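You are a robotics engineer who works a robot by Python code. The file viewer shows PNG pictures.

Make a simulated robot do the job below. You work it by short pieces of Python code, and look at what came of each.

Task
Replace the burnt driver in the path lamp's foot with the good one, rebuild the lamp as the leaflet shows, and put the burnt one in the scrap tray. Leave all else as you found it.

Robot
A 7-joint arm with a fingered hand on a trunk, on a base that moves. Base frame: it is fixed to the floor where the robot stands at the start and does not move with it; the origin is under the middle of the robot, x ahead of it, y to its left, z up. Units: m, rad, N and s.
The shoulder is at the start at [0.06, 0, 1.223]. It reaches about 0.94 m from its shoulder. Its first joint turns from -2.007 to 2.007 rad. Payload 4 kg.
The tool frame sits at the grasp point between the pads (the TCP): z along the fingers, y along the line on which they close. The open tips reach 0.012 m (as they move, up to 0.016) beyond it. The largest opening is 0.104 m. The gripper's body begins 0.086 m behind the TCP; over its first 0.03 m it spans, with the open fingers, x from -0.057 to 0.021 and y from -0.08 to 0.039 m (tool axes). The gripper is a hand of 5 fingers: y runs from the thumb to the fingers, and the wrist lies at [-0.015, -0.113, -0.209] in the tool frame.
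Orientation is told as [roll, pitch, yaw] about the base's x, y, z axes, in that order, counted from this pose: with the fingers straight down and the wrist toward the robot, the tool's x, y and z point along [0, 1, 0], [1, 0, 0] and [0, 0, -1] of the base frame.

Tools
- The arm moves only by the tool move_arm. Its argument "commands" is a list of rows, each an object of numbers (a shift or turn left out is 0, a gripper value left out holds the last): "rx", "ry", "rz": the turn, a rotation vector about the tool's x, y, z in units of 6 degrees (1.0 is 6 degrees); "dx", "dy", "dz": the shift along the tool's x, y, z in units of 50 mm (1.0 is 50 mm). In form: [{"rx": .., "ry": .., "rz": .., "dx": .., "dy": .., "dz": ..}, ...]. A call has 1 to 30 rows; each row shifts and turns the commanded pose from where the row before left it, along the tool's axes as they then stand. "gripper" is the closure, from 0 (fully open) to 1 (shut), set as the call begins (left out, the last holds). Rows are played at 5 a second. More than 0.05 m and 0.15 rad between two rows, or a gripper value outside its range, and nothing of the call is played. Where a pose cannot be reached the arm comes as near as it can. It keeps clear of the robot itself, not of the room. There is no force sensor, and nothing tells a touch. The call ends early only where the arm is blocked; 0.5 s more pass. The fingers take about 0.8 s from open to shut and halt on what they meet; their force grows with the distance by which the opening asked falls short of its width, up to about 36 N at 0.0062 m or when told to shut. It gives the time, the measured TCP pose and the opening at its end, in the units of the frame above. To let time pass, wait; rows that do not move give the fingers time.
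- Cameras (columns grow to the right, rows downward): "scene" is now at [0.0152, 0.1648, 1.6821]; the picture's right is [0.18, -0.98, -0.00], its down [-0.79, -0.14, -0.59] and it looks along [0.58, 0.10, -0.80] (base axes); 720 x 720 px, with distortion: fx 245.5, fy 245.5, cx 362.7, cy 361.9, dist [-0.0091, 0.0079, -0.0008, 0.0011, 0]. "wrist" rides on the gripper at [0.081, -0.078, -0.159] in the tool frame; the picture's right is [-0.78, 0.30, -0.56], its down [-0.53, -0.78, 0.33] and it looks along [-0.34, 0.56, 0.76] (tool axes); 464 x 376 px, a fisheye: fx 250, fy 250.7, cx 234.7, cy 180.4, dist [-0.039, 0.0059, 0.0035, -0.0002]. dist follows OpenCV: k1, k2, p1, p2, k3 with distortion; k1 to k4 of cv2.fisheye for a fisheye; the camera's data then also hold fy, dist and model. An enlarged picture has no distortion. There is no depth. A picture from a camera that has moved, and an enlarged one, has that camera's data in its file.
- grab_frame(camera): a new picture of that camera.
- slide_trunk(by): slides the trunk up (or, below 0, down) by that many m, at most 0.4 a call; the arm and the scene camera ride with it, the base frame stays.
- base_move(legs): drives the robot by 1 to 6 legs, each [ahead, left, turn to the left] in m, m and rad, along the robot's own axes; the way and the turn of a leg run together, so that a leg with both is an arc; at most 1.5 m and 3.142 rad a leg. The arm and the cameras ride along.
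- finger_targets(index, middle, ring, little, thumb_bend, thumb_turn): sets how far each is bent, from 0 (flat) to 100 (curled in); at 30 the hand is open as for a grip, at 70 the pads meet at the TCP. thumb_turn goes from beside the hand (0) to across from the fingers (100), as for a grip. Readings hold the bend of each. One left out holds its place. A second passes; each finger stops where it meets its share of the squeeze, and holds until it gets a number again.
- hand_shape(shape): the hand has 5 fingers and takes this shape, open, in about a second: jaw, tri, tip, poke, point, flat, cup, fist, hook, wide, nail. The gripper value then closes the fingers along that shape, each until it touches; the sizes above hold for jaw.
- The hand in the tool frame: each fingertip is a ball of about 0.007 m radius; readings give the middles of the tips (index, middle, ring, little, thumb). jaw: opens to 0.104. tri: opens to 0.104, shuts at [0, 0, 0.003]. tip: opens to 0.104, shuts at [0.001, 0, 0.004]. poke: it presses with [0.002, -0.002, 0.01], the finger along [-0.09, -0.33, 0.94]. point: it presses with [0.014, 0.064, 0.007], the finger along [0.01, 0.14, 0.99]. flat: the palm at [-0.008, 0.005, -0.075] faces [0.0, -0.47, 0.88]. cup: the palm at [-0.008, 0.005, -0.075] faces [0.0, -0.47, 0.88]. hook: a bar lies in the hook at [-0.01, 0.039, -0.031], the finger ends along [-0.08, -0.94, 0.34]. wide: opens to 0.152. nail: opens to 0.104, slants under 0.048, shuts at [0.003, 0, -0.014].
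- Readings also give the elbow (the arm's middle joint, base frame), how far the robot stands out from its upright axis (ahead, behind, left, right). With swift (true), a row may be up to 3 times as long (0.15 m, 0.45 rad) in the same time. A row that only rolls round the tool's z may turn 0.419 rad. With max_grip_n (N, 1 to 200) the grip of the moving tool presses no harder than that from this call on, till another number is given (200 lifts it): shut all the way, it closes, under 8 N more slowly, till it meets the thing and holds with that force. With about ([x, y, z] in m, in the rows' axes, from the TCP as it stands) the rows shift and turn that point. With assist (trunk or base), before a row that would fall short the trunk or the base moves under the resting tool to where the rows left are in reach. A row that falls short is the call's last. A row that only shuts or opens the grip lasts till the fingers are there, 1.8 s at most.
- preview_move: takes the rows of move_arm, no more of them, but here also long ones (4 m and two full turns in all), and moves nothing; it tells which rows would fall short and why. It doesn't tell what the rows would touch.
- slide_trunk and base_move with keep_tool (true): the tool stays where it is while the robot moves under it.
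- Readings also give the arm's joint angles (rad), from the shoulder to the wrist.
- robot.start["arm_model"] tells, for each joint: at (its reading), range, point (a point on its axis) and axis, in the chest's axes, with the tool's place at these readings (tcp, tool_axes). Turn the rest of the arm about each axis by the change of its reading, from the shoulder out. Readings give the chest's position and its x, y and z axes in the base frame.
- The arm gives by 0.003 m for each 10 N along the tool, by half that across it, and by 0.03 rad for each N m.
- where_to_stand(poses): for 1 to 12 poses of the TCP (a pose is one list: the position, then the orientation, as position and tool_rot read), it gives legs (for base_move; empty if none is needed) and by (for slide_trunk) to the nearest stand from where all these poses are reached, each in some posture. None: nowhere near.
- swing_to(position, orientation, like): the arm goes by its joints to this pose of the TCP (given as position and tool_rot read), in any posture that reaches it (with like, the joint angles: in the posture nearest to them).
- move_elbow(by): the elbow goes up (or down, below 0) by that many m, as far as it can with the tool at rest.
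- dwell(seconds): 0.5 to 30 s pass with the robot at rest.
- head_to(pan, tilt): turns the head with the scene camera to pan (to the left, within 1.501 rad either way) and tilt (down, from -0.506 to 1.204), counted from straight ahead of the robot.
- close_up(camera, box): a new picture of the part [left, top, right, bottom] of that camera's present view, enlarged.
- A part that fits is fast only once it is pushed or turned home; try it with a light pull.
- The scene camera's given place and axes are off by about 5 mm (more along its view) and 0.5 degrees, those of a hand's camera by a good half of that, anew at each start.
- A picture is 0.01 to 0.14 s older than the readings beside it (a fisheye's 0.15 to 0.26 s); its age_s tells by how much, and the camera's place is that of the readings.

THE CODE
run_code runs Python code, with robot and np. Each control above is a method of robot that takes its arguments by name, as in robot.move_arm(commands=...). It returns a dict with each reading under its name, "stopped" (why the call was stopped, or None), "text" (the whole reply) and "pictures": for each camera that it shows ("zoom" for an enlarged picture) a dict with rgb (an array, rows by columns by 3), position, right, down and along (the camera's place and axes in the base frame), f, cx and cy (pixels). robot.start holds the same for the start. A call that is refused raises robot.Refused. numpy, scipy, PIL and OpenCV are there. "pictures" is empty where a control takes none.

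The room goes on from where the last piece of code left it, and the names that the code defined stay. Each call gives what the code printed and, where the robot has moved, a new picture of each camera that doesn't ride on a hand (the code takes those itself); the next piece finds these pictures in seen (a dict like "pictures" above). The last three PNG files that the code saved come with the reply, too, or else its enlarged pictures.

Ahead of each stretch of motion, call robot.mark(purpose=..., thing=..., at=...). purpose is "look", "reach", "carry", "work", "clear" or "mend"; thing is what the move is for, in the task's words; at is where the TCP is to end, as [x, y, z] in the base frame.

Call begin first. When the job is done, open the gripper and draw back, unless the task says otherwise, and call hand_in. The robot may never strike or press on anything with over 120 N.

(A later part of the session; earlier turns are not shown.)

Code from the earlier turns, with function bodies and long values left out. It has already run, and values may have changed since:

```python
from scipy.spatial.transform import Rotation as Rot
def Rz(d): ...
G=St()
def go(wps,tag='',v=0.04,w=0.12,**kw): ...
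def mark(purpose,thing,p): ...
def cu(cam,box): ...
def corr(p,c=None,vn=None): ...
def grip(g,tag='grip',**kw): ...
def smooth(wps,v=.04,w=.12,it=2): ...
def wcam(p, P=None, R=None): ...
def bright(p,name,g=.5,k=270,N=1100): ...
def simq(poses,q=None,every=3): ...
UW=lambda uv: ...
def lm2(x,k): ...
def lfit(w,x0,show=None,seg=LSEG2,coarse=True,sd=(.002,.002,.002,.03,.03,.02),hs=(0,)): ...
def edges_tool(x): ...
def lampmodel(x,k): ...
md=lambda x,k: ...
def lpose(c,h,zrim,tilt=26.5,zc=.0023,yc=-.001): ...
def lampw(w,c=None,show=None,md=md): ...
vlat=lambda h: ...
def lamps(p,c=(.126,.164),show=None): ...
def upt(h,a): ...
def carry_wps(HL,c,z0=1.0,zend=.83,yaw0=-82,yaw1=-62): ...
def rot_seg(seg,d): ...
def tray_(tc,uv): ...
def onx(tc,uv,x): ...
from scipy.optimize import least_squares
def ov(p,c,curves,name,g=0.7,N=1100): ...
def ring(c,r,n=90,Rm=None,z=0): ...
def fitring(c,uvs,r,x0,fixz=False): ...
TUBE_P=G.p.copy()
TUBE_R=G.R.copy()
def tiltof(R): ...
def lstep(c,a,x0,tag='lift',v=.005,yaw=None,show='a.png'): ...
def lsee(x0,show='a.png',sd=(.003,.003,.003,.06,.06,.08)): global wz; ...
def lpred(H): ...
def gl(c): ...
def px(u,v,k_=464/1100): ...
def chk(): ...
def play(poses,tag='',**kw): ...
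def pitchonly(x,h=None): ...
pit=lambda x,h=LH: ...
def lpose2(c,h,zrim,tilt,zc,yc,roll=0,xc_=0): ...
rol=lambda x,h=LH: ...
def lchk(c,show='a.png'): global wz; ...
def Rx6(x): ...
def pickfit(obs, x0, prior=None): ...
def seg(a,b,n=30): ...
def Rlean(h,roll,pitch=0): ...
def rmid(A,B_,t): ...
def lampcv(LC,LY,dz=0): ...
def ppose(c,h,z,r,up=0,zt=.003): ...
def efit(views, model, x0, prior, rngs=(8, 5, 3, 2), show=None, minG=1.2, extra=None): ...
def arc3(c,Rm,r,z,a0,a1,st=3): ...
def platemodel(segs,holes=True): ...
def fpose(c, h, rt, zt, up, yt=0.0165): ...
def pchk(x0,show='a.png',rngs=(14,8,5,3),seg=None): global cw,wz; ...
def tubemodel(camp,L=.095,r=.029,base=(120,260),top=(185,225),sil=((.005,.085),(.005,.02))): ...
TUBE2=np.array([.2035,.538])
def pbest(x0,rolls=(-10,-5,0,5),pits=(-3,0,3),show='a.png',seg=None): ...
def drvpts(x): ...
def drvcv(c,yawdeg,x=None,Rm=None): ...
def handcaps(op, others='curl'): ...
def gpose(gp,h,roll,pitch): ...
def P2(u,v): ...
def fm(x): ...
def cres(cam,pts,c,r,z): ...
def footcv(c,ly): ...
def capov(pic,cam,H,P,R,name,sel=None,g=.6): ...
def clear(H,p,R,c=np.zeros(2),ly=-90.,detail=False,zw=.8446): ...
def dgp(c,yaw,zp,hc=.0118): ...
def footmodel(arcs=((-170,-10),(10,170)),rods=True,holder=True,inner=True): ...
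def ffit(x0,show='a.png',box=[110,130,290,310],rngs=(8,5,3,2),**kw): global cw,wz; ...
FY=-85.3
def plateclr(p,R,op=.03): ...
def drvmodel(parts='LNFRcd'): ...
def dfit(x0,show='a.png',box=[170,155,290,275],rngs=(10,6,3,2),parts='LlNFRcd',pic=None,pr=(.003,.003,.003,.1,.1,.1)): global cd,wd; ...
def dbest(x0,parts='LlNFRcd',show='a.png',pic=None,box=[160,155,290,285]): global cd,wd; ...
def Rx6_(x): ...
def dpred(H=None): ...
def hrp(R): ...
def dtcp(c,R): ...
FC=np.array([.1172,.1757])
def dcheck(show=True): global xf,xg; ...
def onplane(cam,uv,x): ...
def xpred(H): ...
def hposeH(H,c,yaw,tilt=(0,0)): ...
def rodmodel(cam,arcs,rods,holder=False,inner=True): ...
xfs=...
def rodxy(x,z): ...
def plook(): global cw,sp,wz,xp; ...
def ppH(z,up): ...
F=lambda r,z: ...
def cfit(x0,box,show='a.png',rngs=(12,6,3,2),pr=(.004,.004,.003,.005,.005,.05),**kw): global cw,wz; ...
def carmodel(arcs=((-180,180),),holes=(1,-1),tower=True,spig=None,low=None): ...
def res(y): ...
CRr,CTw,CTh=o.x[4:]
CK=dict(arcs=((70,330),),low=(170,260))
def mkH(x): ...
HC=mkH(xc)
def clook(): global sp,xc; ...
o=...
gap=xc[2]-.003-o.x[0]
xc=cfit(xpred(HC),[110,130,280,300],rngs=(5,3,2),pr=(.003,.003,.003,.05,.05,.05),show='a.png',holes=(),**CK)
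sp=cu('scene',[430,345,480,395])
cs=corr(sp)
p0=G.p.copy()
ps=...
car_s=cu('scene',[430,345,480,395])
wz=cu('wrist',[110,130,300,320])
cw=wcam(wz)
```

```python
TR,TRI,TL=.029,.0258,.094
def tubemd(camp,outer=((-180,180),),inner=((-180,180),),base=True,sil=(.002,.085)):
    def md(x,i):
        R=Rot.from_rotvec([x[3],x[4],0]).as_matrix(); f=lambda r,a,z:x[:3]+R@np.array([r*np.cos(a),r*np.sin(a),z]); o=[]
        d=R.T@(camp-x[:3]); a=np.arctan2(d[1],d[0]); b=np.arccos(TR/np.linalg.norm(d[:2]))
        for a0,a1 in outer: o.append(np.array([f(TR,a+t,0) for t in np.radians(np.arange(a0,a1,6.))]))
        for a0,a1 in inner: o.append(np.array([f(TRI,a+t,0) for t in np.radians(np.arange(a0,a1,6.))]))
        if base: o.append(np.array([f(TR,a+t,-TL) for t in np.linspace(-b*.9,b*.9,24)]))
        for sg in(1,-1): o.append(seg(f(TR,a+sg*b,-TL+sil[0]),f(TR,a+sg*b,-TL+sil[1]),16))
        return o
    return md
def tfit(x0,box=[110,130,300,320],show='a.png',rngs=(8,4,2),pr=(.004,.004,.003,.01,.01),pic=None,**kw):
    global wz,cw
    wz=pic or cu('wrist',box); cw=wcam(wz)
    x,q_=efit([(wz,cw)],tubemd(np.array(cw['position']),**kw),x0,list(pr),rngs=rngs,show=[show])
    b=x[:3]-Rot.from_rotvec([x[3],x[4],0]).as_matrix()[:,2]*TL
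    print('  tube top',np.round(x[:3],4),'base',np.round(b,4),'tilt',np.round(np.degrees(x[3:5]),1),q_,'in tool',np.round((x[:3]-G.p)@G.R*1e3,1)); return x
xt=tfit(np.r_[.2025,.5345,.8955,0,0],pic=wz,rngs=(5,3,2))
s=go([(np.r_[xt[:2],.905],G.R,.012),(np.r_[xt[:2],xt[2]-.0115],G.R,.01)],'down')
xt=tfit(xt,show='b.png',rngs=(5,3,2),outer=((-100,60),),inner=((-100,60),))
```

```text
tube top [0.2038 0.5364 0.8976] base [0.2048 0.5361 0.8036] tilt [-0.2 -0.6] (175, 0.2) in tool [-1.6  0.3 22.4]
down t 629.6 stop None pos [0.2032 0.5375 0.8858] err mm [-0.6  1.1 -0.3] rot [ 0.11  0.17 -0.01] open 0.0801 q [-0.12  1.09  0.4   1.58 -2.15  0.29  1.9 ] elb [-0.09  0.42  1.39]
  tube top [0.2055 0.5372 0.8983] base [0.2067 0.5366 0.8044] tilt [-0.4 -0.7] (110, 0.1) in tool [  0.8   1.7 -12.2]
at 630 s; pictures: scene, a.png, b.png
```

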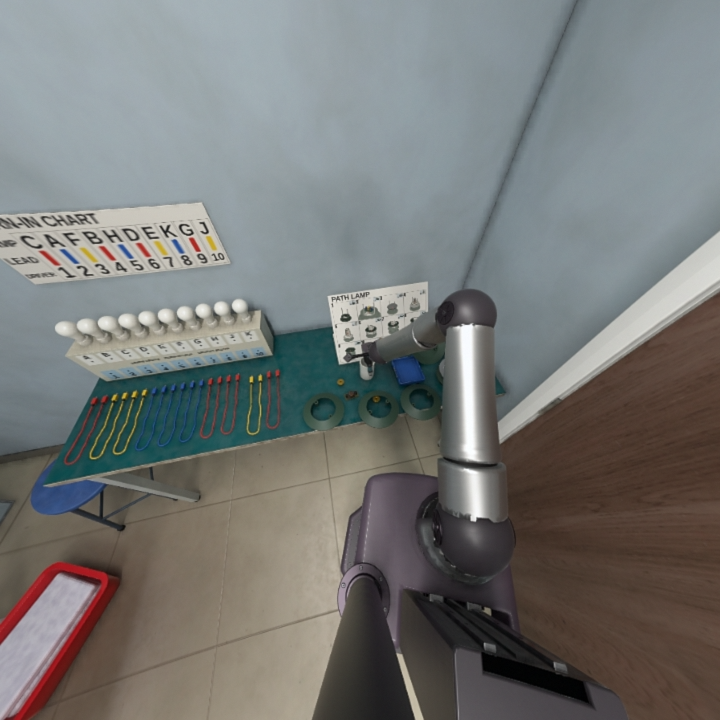

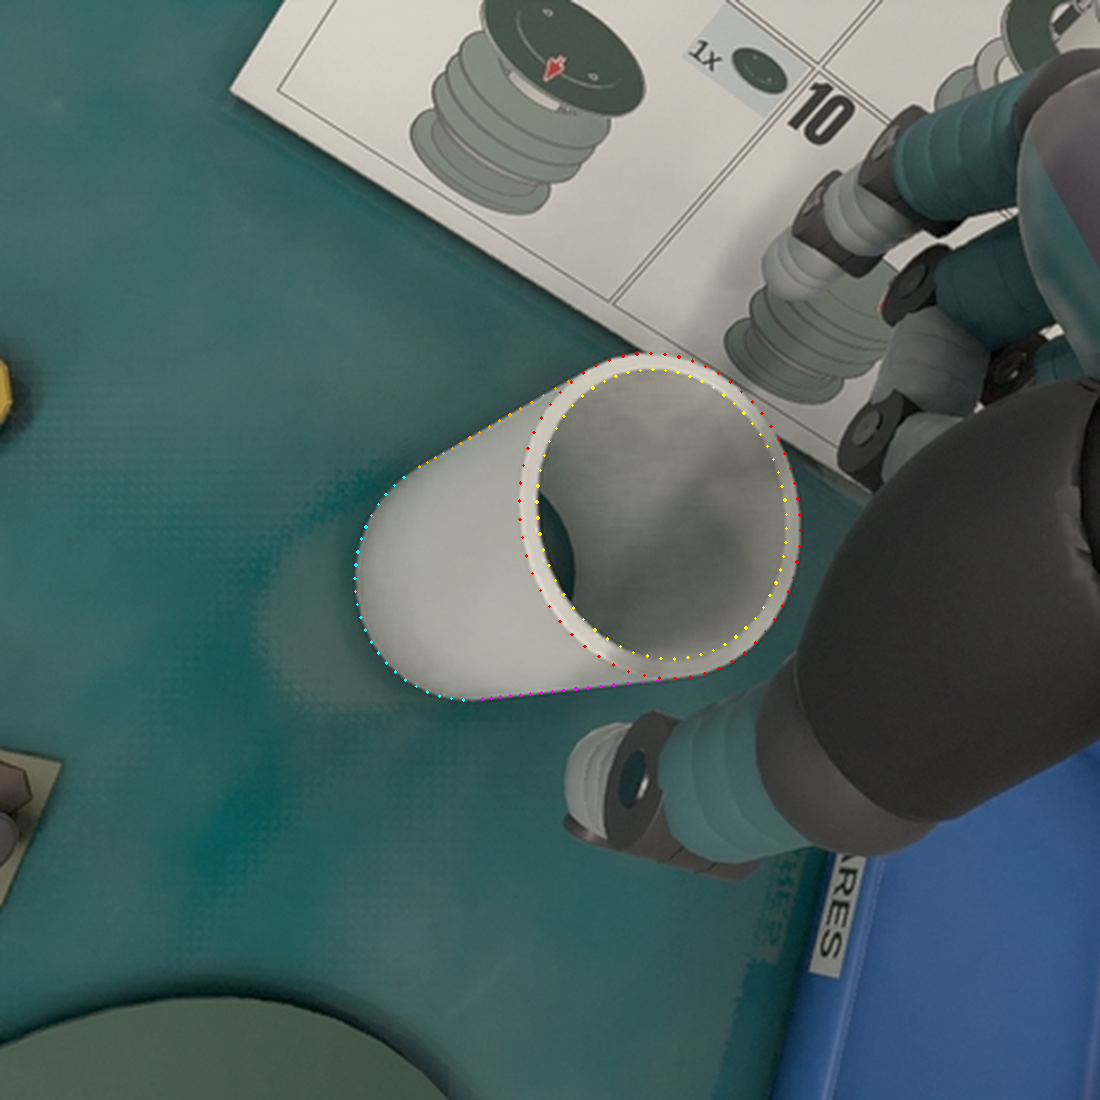

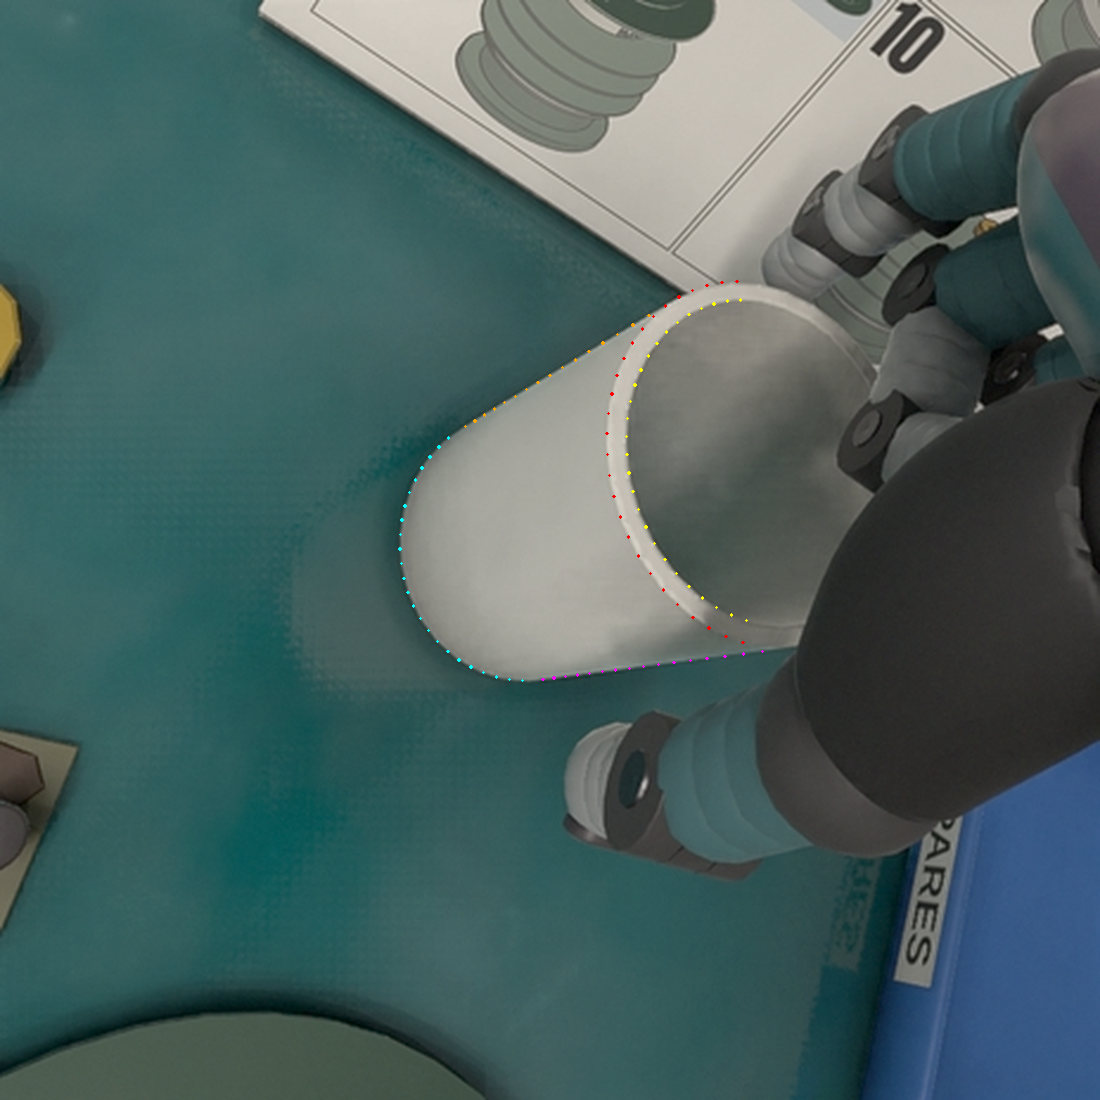

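```python
s=go([(G.p+[.002,.0005,0],G.R)],'centre')
s=grip(1.0,max_grip_n=10)
mark('carry','tube',[*FC,.934])
s=go([(G.p+[0,0,.05],G.R)],'lift',v=.015)
TK=dict(outer=((-100,40),),inner=((-100,40),))
xt=tfit(np.r_[G.p+G.R@[0,0,-.0122],0,0],rngs=(10,5,3,2),pr=(.003,.003,.003,.05,.05),**TK); print(s['fingertips'])
```

```text
centre t 630.2 stop None pos [0.206  0.5377 0.8861] err mm [ 0.2  0.8 -0. ] rot [0.17 0.17 0.05] open 0.0801 q [-0.13  1.1   0.39  1.57 -2.14  0.28  1.9 ] elb [-0.09  0.43  1.38]
grip t 632.3 stop None pos [0.2061 0.5376 0.8861] err mm [ 0.3  0.6 -0. ] rot [0.17 0.17 0.05] open 0.0516 q [-0.13  1.1   0.4   1.57 -2.14  0.28  1.9 ] elb [-0.09  0.43  1.38]
   tips [[0.0015, 0.032, 0.0041], [-0.0084, -0.0046, -0.0543], [-0.0251, -0.0073, -0.0618], [-0.0366, -0.0085, -0.0678], [0.0002, -0.0349, 0.0036]] [50.0, 98.0, 99.0, 100.0, 50.0, 100.0]
lift t 633.8 stop None pos [0.2041 0.5379 0.9354] err mm [-1.7  0.9 -0.7] rot [0.17 0.17 0.05] open 0.0516 q [-0.24  0.94  0.25  1.61 -1.88  0.16  1.77] elb [-0.11  0.46  1.43]
  tube top [0.2042 0.5369 0.9505] base [0.2047 0.5383 0.8565] tilt [ 0.9 -0.3] (75, 0.26) in tool [ -0.   -1.6 -14.3]
[[0.0015, 0.032, 0.0041], [-0.0092, -0.0025, -0.0586], [-0.0251, -0.0046, -0.0652], [-0.0374, -0.0045, -0.0708], [0.0002, -0.0349, 0.0036]]
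at 634 s; pictures: scene, a.png
```

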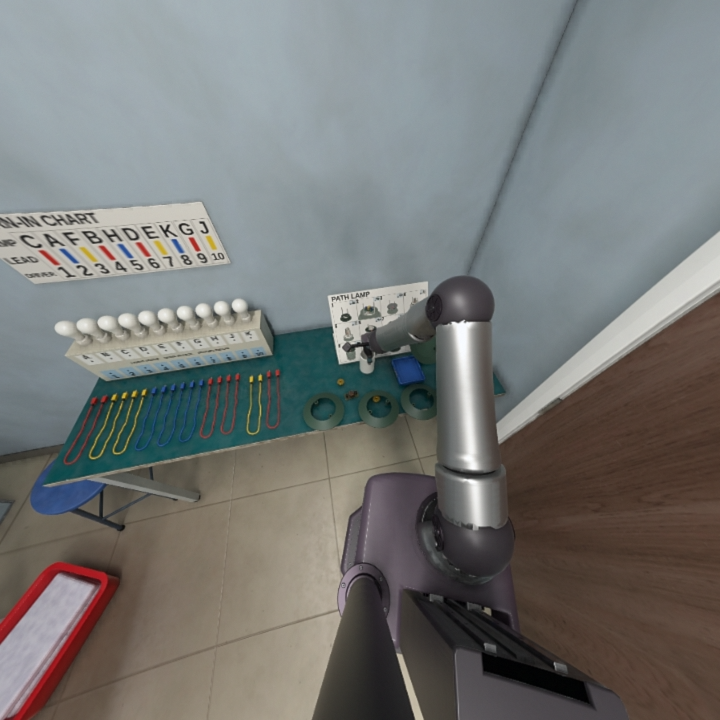

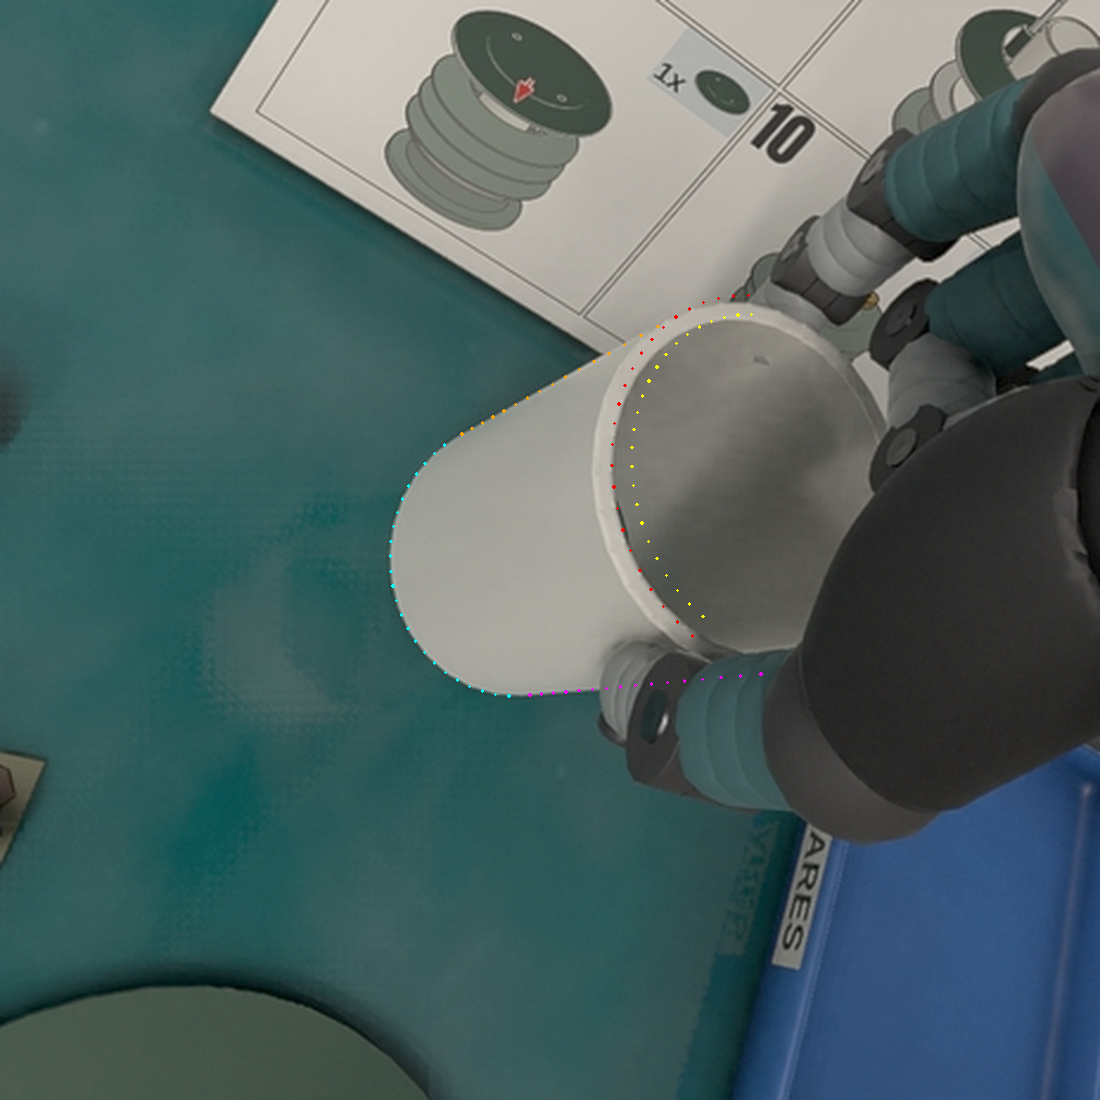

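```python
TK=dict(outer=((-100,30),),inner=((-100,30),),sil=(.002,.04))
xt=tfit(np.r_[G.p+G.R@[.001,-.0016,-.012],0,0],rngs=(4,2,1.5),pr=(.003,.003,.003,.05,.05),pic=wz,show='c.png',**TK)
HT=((xt[:3]-G.p)@G.R,G.R.T@Rot.from_rotvec([xt[3],xt[4],0]).as_matrix())
def tpose(c,ztop,h=-12):
    R=Rz(h)@HT[1].T; return np.r_[c,ztop]-R@HT[0],R
def tpred():
    n=(G.R@HT[1])[:,2]; ax=np.cross([0,0,1],n); rv=ax/max(np.linalg.norm(ax),1e-9)*np.arccos(min(n[2],1)); return np.r_[G.p+G.R@HT[0],rv[:2]]
CC=np.array([.1180,.1760])
pa,Ra=tpose(CC,1.03); print(hrp(Ra),clear(handcaps(.052),*tpose(CC,.945),CC,FY,True,.8465))
ps=smooth([(np.array([.19,.50,1.02]),G.R),(np.array([.14,.29,1.072]),Ra),(np.r_[pa[:2]+[0,.012],1.07],Ra,.035),(np.r_[pa[:2],1.05],Ra,.02),(pa,Ra,.015)],v=.045,it=1); q_=simq(ps,every=5)
s=play(ps,'carry')
xt=tfit(tpred(),rngs=(5,3,1.5),pr=(.003,.003,.003,.05,.05),**TK)
w2=cu('wrist',[90,150,270,330]); c2=wcam(w2); ov(w2,c2,[ring([*CC,.849],.07),ring([*CC,.852],.0519),ring([*CC,.852],.0255)],'b.png',g=.7)
```

```text
tube top [0.2027 0.5384 0.949 ] base [0.2052 0.5379 0.855 ] tilt [-0.3 -1.5] (99, 0.08) in tool [  1.4  -3.1 -12.8]
[-12.    0.3  -1.5] {'rodR': (2.6, 'r2'), 'rodL': (35.2, 'ttip'), 'wall': (74.9, 'itip')}
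0 [0.201 0.526 0.96 ] [-0.27  0.87  0.16  1.64 -1.71  0.1   1.63] 0.001 elb [-0.12  0.48  1.45] wr [0.09 0.51 1.17]
5 [0.158 0.364 1.054] [ 0.47  0.75  0.73  1.72 -1.1   0.34  0.68] 0.0 elb [-0.23  0.33  1.48] wr [0.05 0.36 1.26]
10 [0.122 0.192 1.066] [ 0.88  0.94  0.97  1.52 -0.93  0.51  0.16] 0.0 elb [-0.3   0.24  1.43] wr [0.01 0.2  1.28]
14 [0.12  0.174 1.017] [ 0.86  1.04  0.9   1.49 -0.98  0.44  0.15] 0.0 elb [-0.29  0.22  1.4 ] wr [0.01 0.18 1.23]
carry t 637.5 stop None pos [0.1189 0.1744 1.018 ] err mm [-1.5  0.3  0.9] rot [ 0.17  0.28 -0.11] open 0.051 q [-0.02  0.86 -0.48  1.5  -1.85 -0.6   1.73] elb [-0.14  0.41  1.45]
  tube top [0.1178 0.1755 1.0299] base [0.1184 0.175  0.9359] tilt [-0.3 -0.3] (92, 0.06) in tool [  0.9  -3.2 -12.7]
at 637 s; pictures: scene, c.png, a.png, b.png
```

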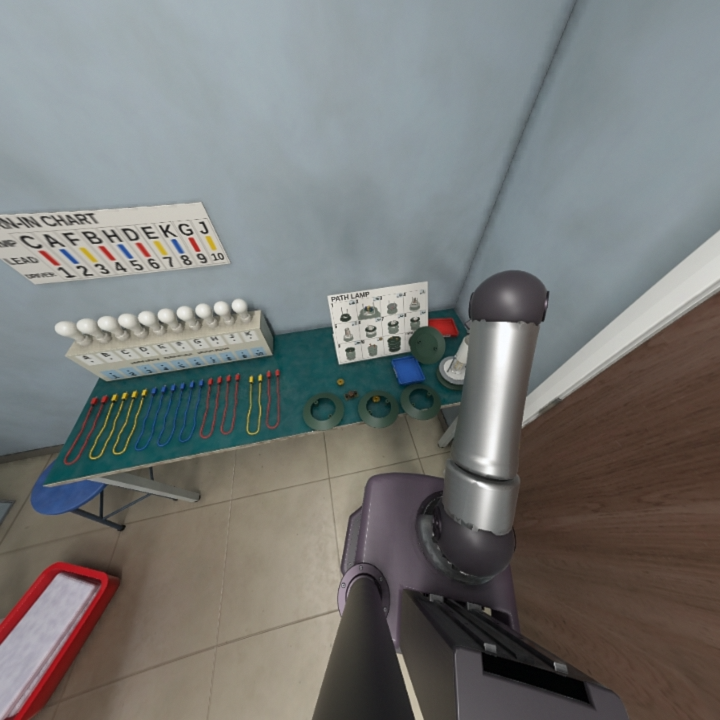

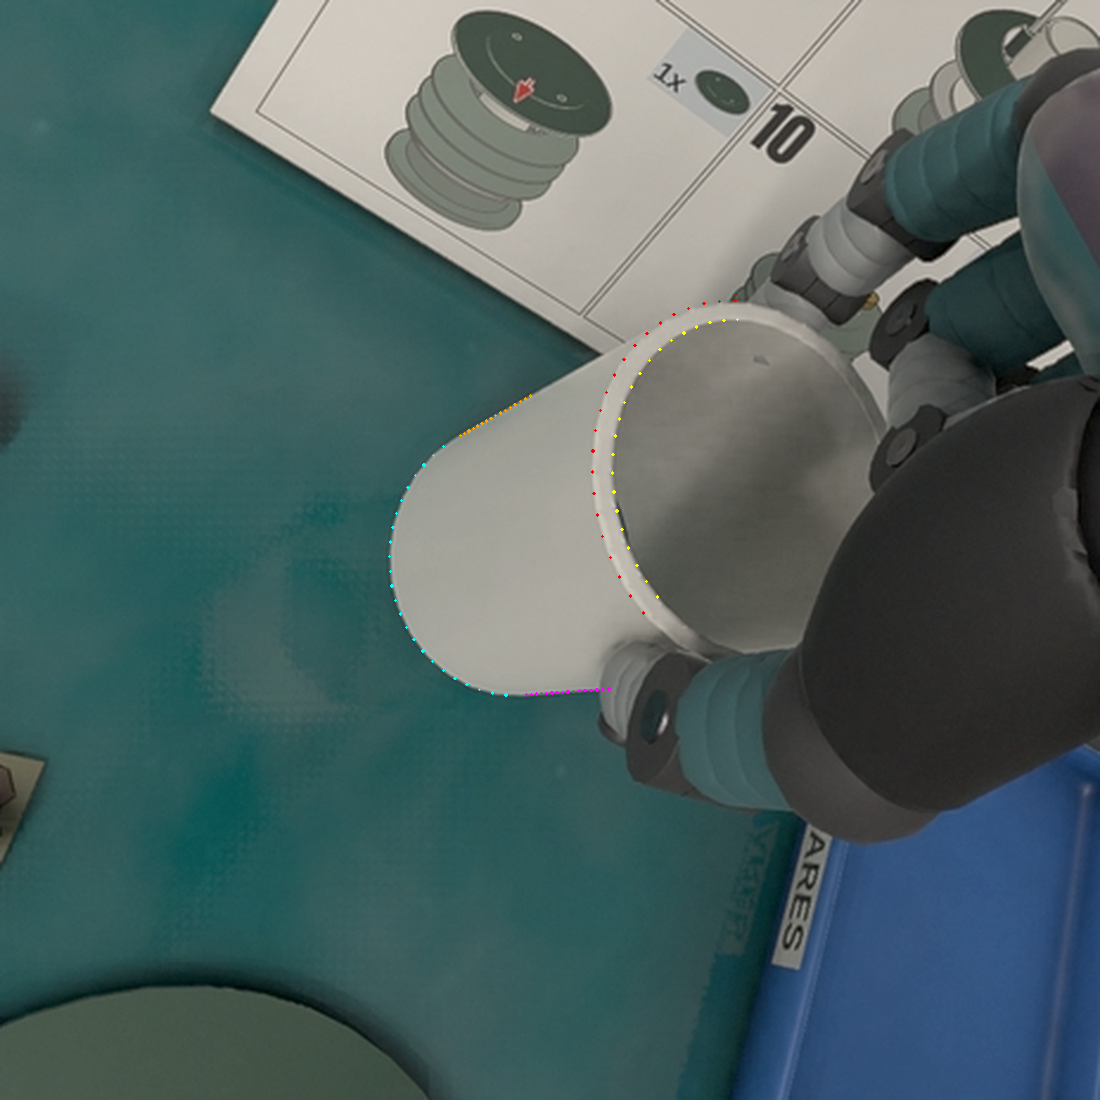

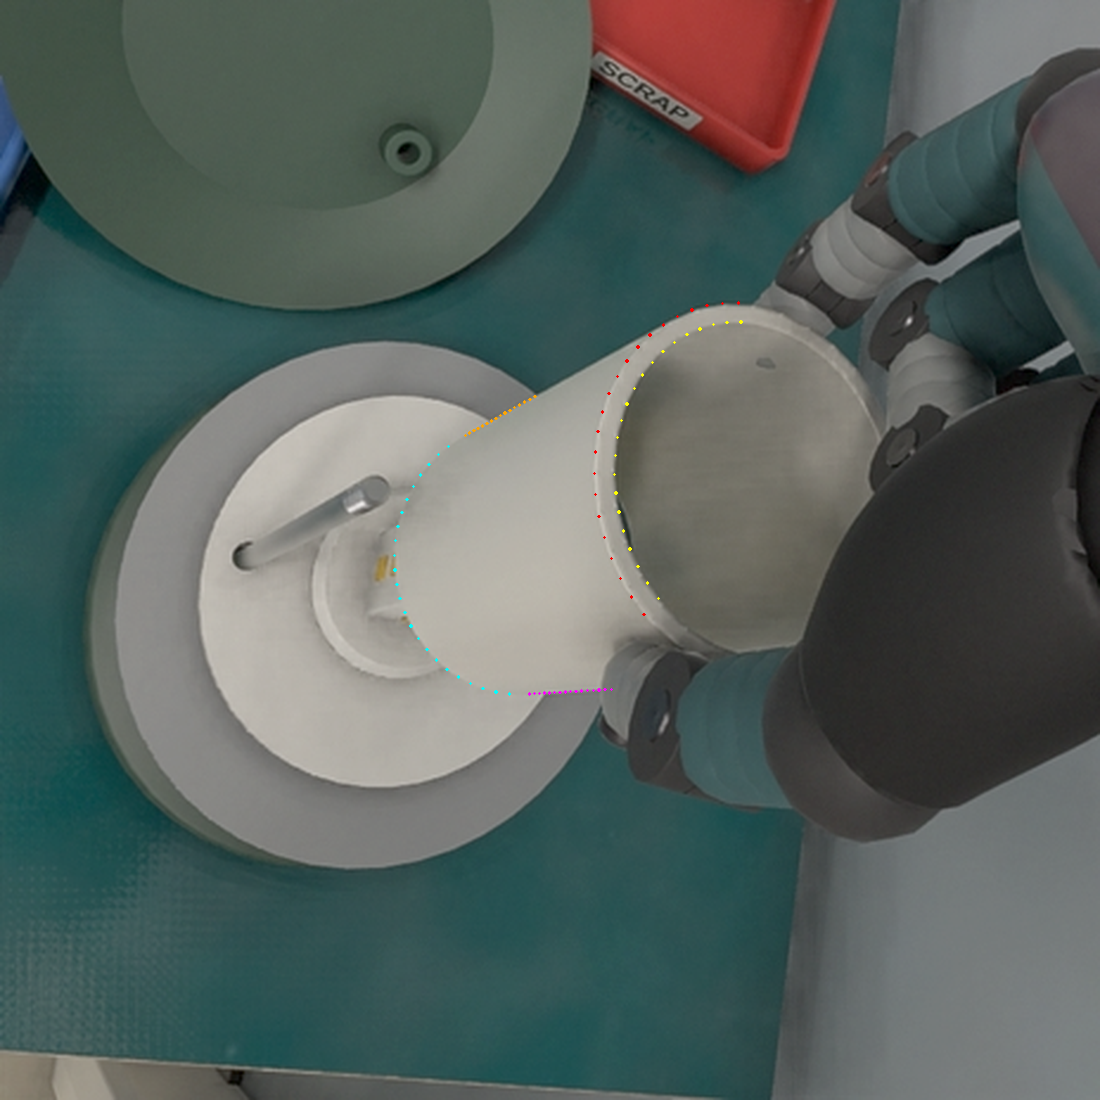

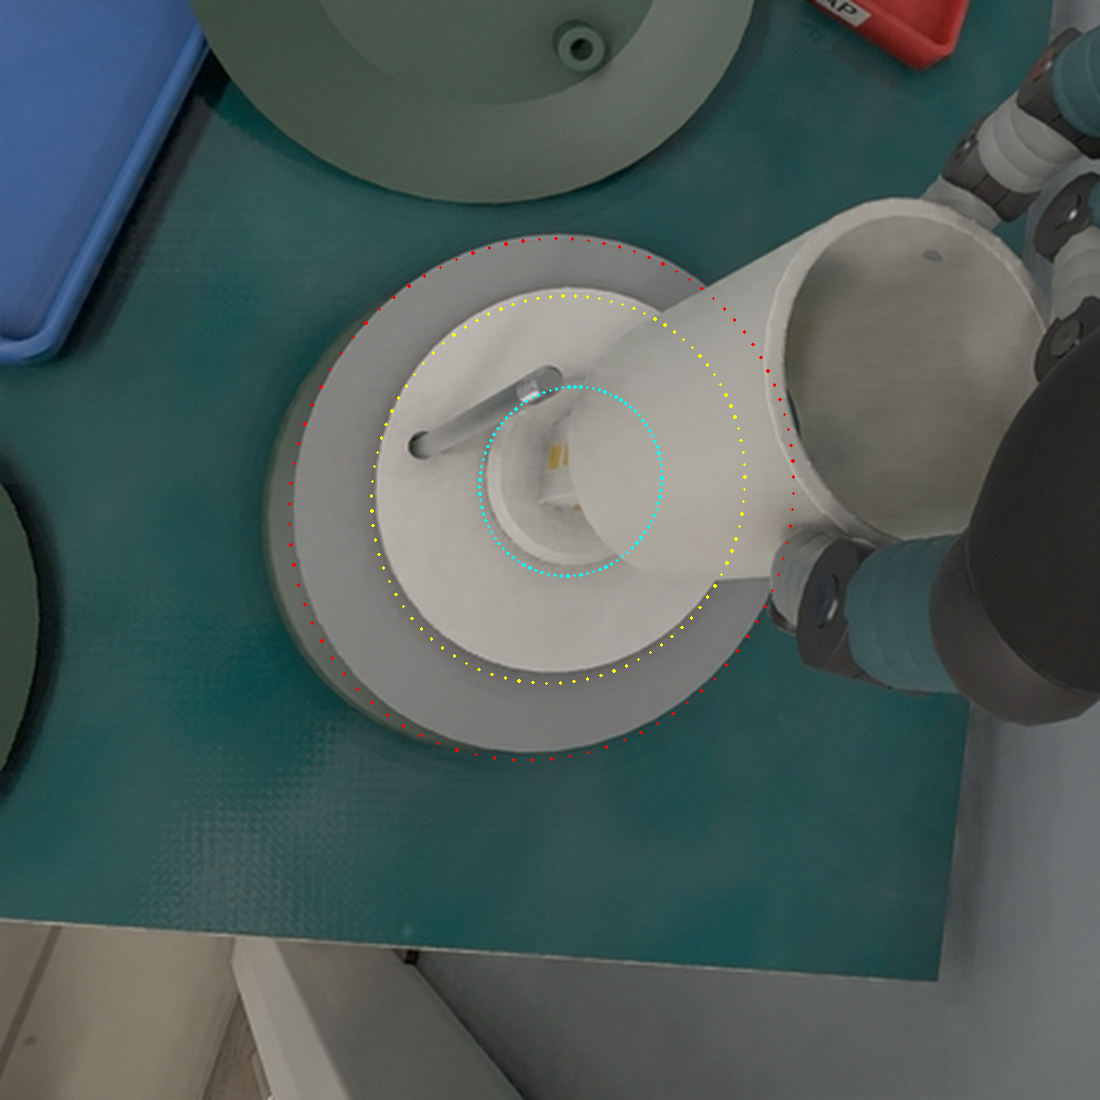

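```python
def discfit(x0,box=[100,150,280,330],show='b.png',arcs=((100,300),),rngs=(8,4,2)):
    w=cu('wrist',box); c=wcam(w)
    def md(x,i): return [arc3(x[:3],np.eye(3),CRr,0,a0,a1,4) for a0,a1 in[(a-85,b-85) for a,b in arcs]]
    x,q_=efit([(w,c)],md,x0,[.004,.004,.003],rngs=rngs,show=[show]); print('  disc',np.round(x,4),q_); return x
xk=discfit(np.r_[CC+[.003,0],.851],arcs=((110,330),))
for h in(-5,-12,-20,-28,-35): print(h,clear(handcaps(.052),*tpose(xk[:2],.945,h),xk[:2],FY,True,.8465))
```

```text
disc [0.1207 0.1757 0.8513] (56, 0.01)
-5 {'rodR': (3.2, 'l2'), 'rodL': (38.5, 'ttip'), 'wall': (74.9, 'itip')}
-12 {'rodR': (2.6, 'r2'), 'rodL': (35.2, 'ttip'), 'wall': (74.9, 'itip')}
-20 {'rodR': (0.6, 'r2'), 'rodL': (31.4, 'ttip'), 'wall': (74.9, 'itip')}
-28 {'rodR': (-2.0, 'r1'), 'rodL': (27.3, 'ttip'), 'wall': (74.9, 'itip')}
-35 {'rodR': (-4.9, 'r1'), 'rodL': (23.7, 'ttip'), 'wall': (74.9, 'itip')}
at 637 s; pictures: b.png
```

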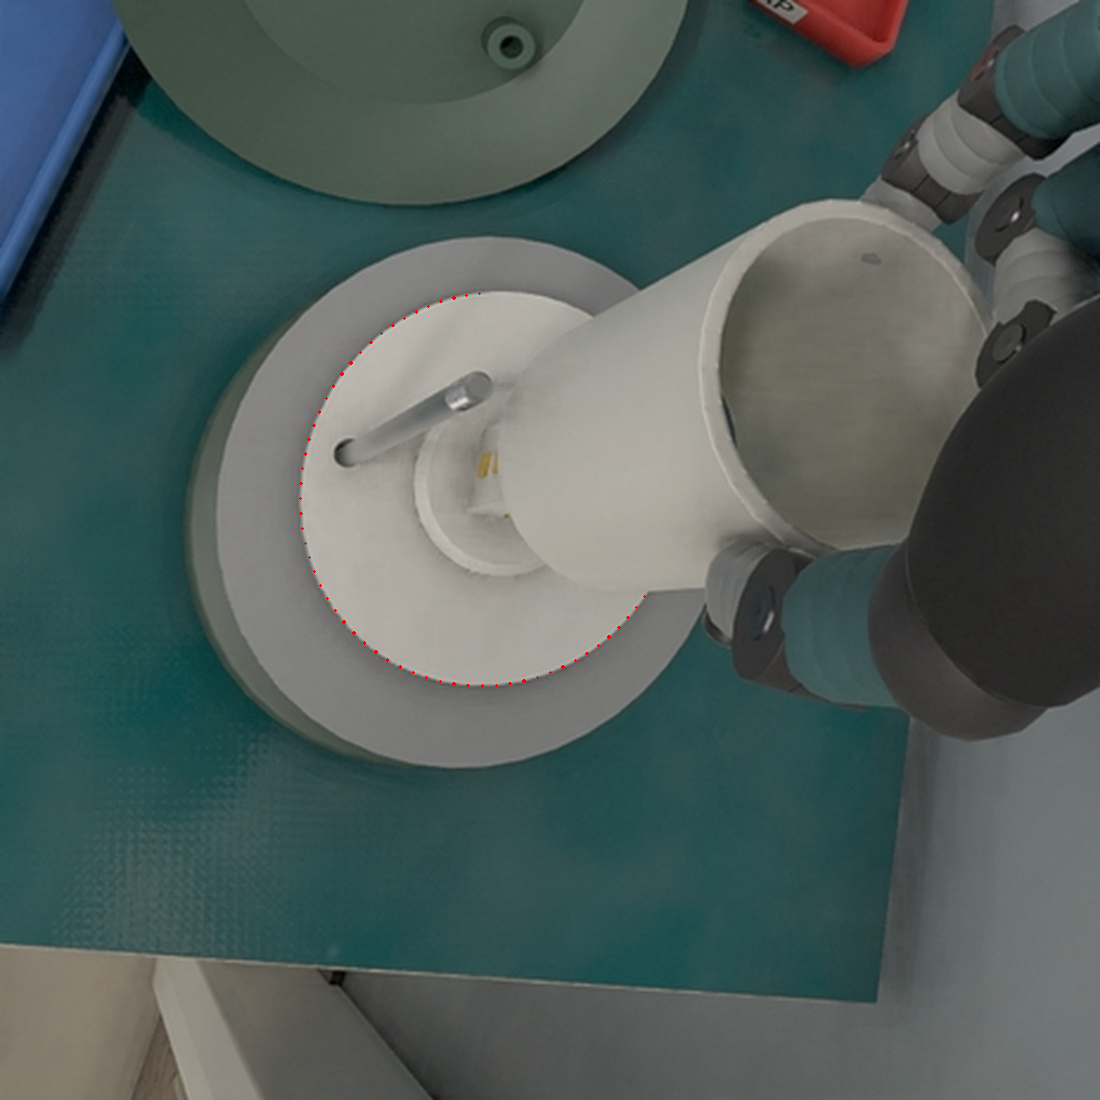

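```python
HT=((xt[:3]-G.p)@G.R,G.R.T@Rot.from_rotvec([xt[3],xt[4],0]).as_matrix())
s=go([(*tpose(xk[:2],1.018,-10),.008),(*tpose(xk[:2],xk[2]+.012+TL,-8),.012)],'down')
xt=tfit(tpred(),rngs=(5,3,1.5),pr=(.003,.003,.003,.05,.05),**TK)
xk=discfit(xk,box=[120,140,290,310],arcs=((130,320),),rngs=(6,3,2))
sp=cu('scene',[430,345,480,395]); bright(sp,'c.png',g=.7,k=255)
```

```text
down t 639.8 stop None pos [0.1216 0.1713 0.9444] err mm [-1.4 -2.8 -0.1] rot [-0.07  0.01 -0.07] open 0.051 q [ 0.02  0.99 -0.38  1.5  -1.66 -0.42  1.64] elb [-0.12  0.39  1.42]
  tube top [0.1209 0.1754 0.9562] base [0.1205 0.1759 0.8622] tilt [0.3 0.2] (98, 0.08) in tool [  0.6  -2.8 -11.7]
  disc [0.1199 0.1775 0.8518] (47, 0.07)
at 640 s; pictures: scene, a.png, b.png, c.png
```

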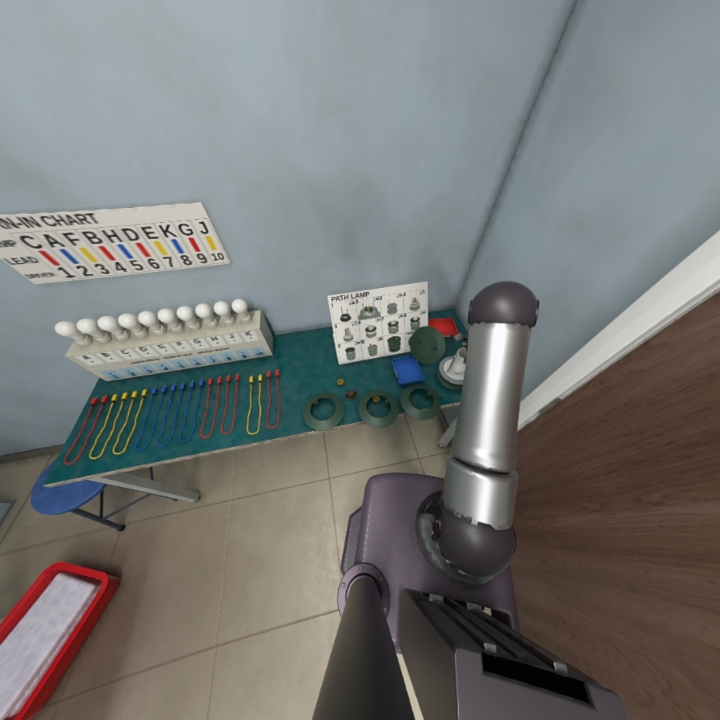

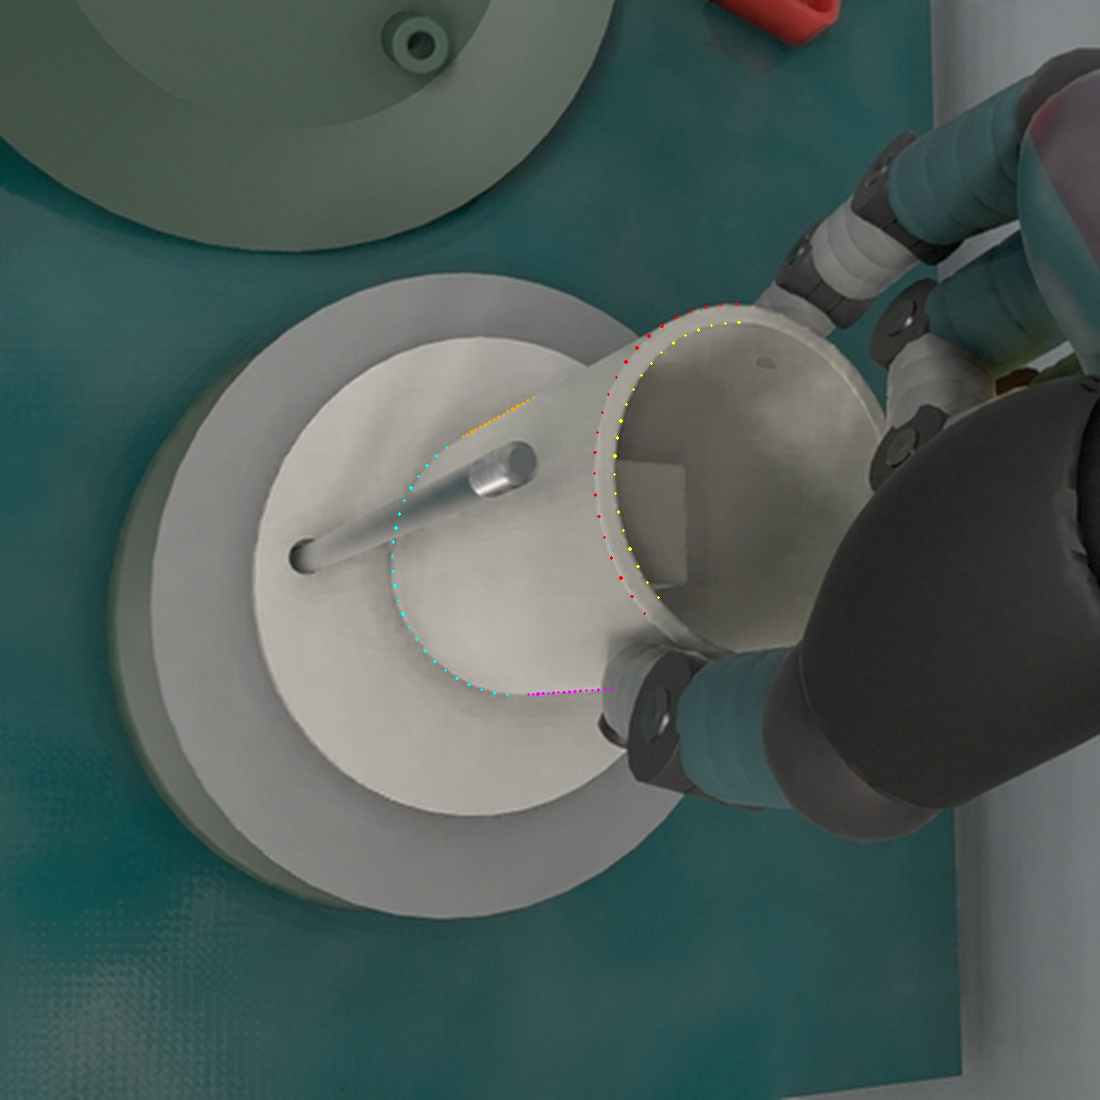

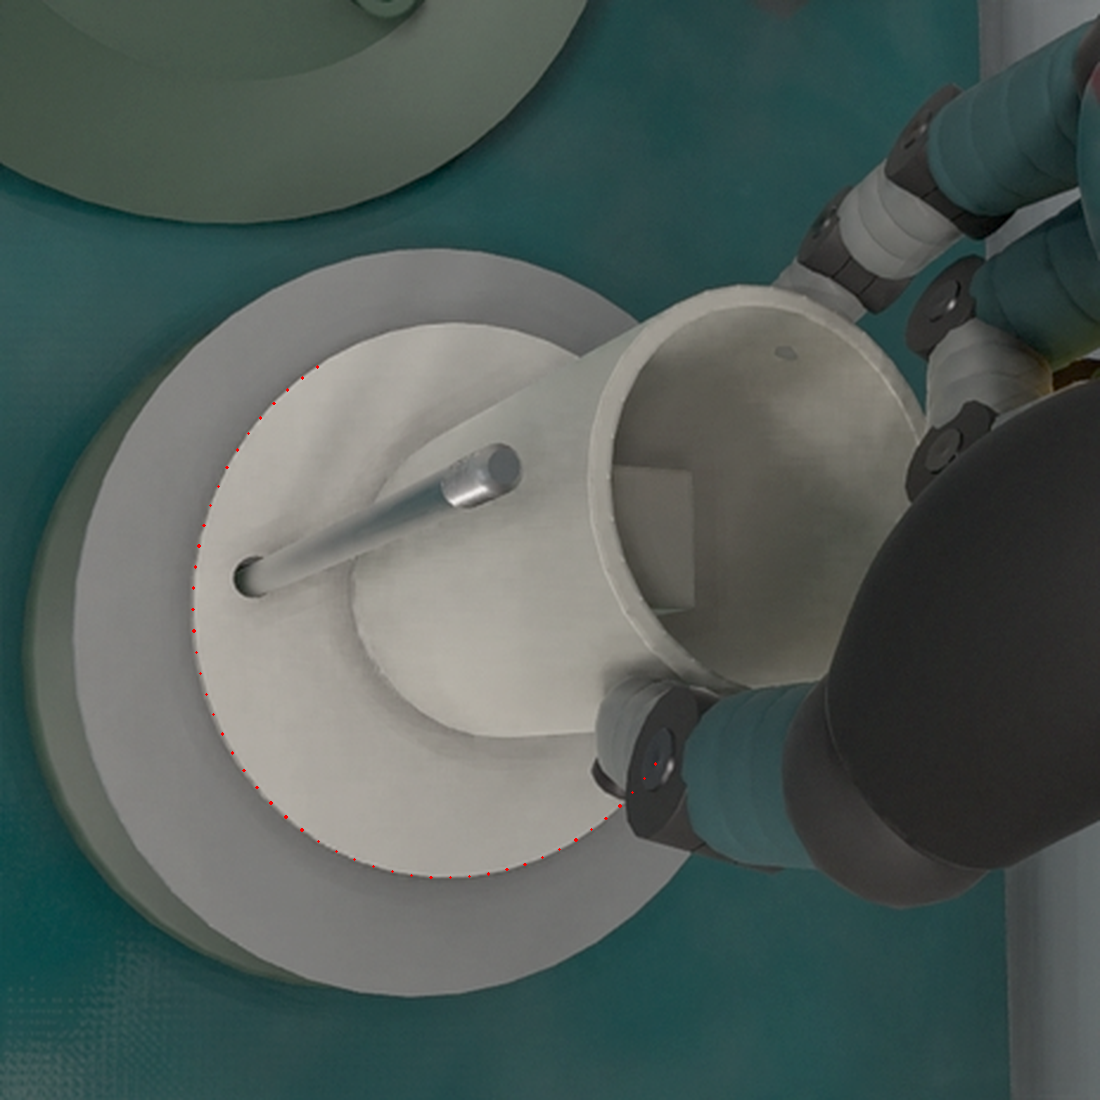

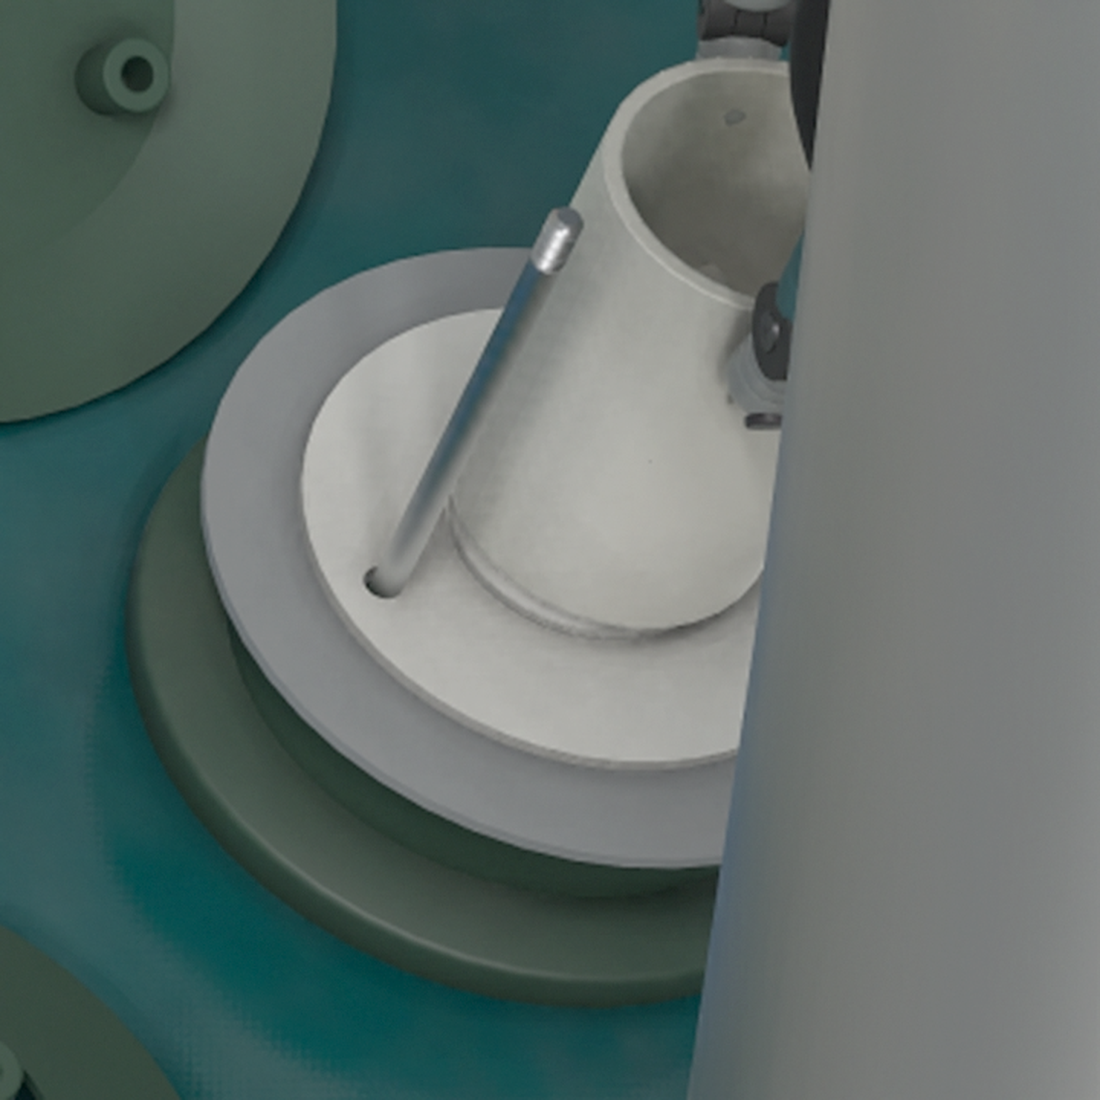

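```python
p1=G.p+[-.0006,.001,0]
s=go([(p1-[0,0,.002],G.R,.002),(p1-[0,0,.0112],G.R,.002)],'seat')
xt=tfit(tpred(),rngs=(5,3,1.5),pr=(.003,.003,.003,.05,.05),**TK)
xk=discfit(xk,box=[120,140,290,310],arcs=((130,310),),rngs=(6,3,2))
sp=cu('scene',[430,345,480,395]); bright(sp,'c.png',g=.7,k=255)
```

```text
seat t 641.3 stop None pos [0.1213 0.1756 0.9368] err mm [-1.   0.5  3.5] rot [-0.09 -0.04 -0.02] open 0.0511 q [ 0.03  1.   -0.36  1.5  -1.62 -0.4   1.6 ] elb [-0.12  0.39  1.41]
  tube top [0.1193 0.1773 0.9475] base [0.12   0.1759 0.8535] tilt [-0.8 -0.5] (96, 0.22) in tool [  1.1  -4.1 -14.1]
  disc [0.1192 0.1754 0.8489] (45, 0.19)
at 641 s; pictures: scene, a.png, b.png, c.png
```

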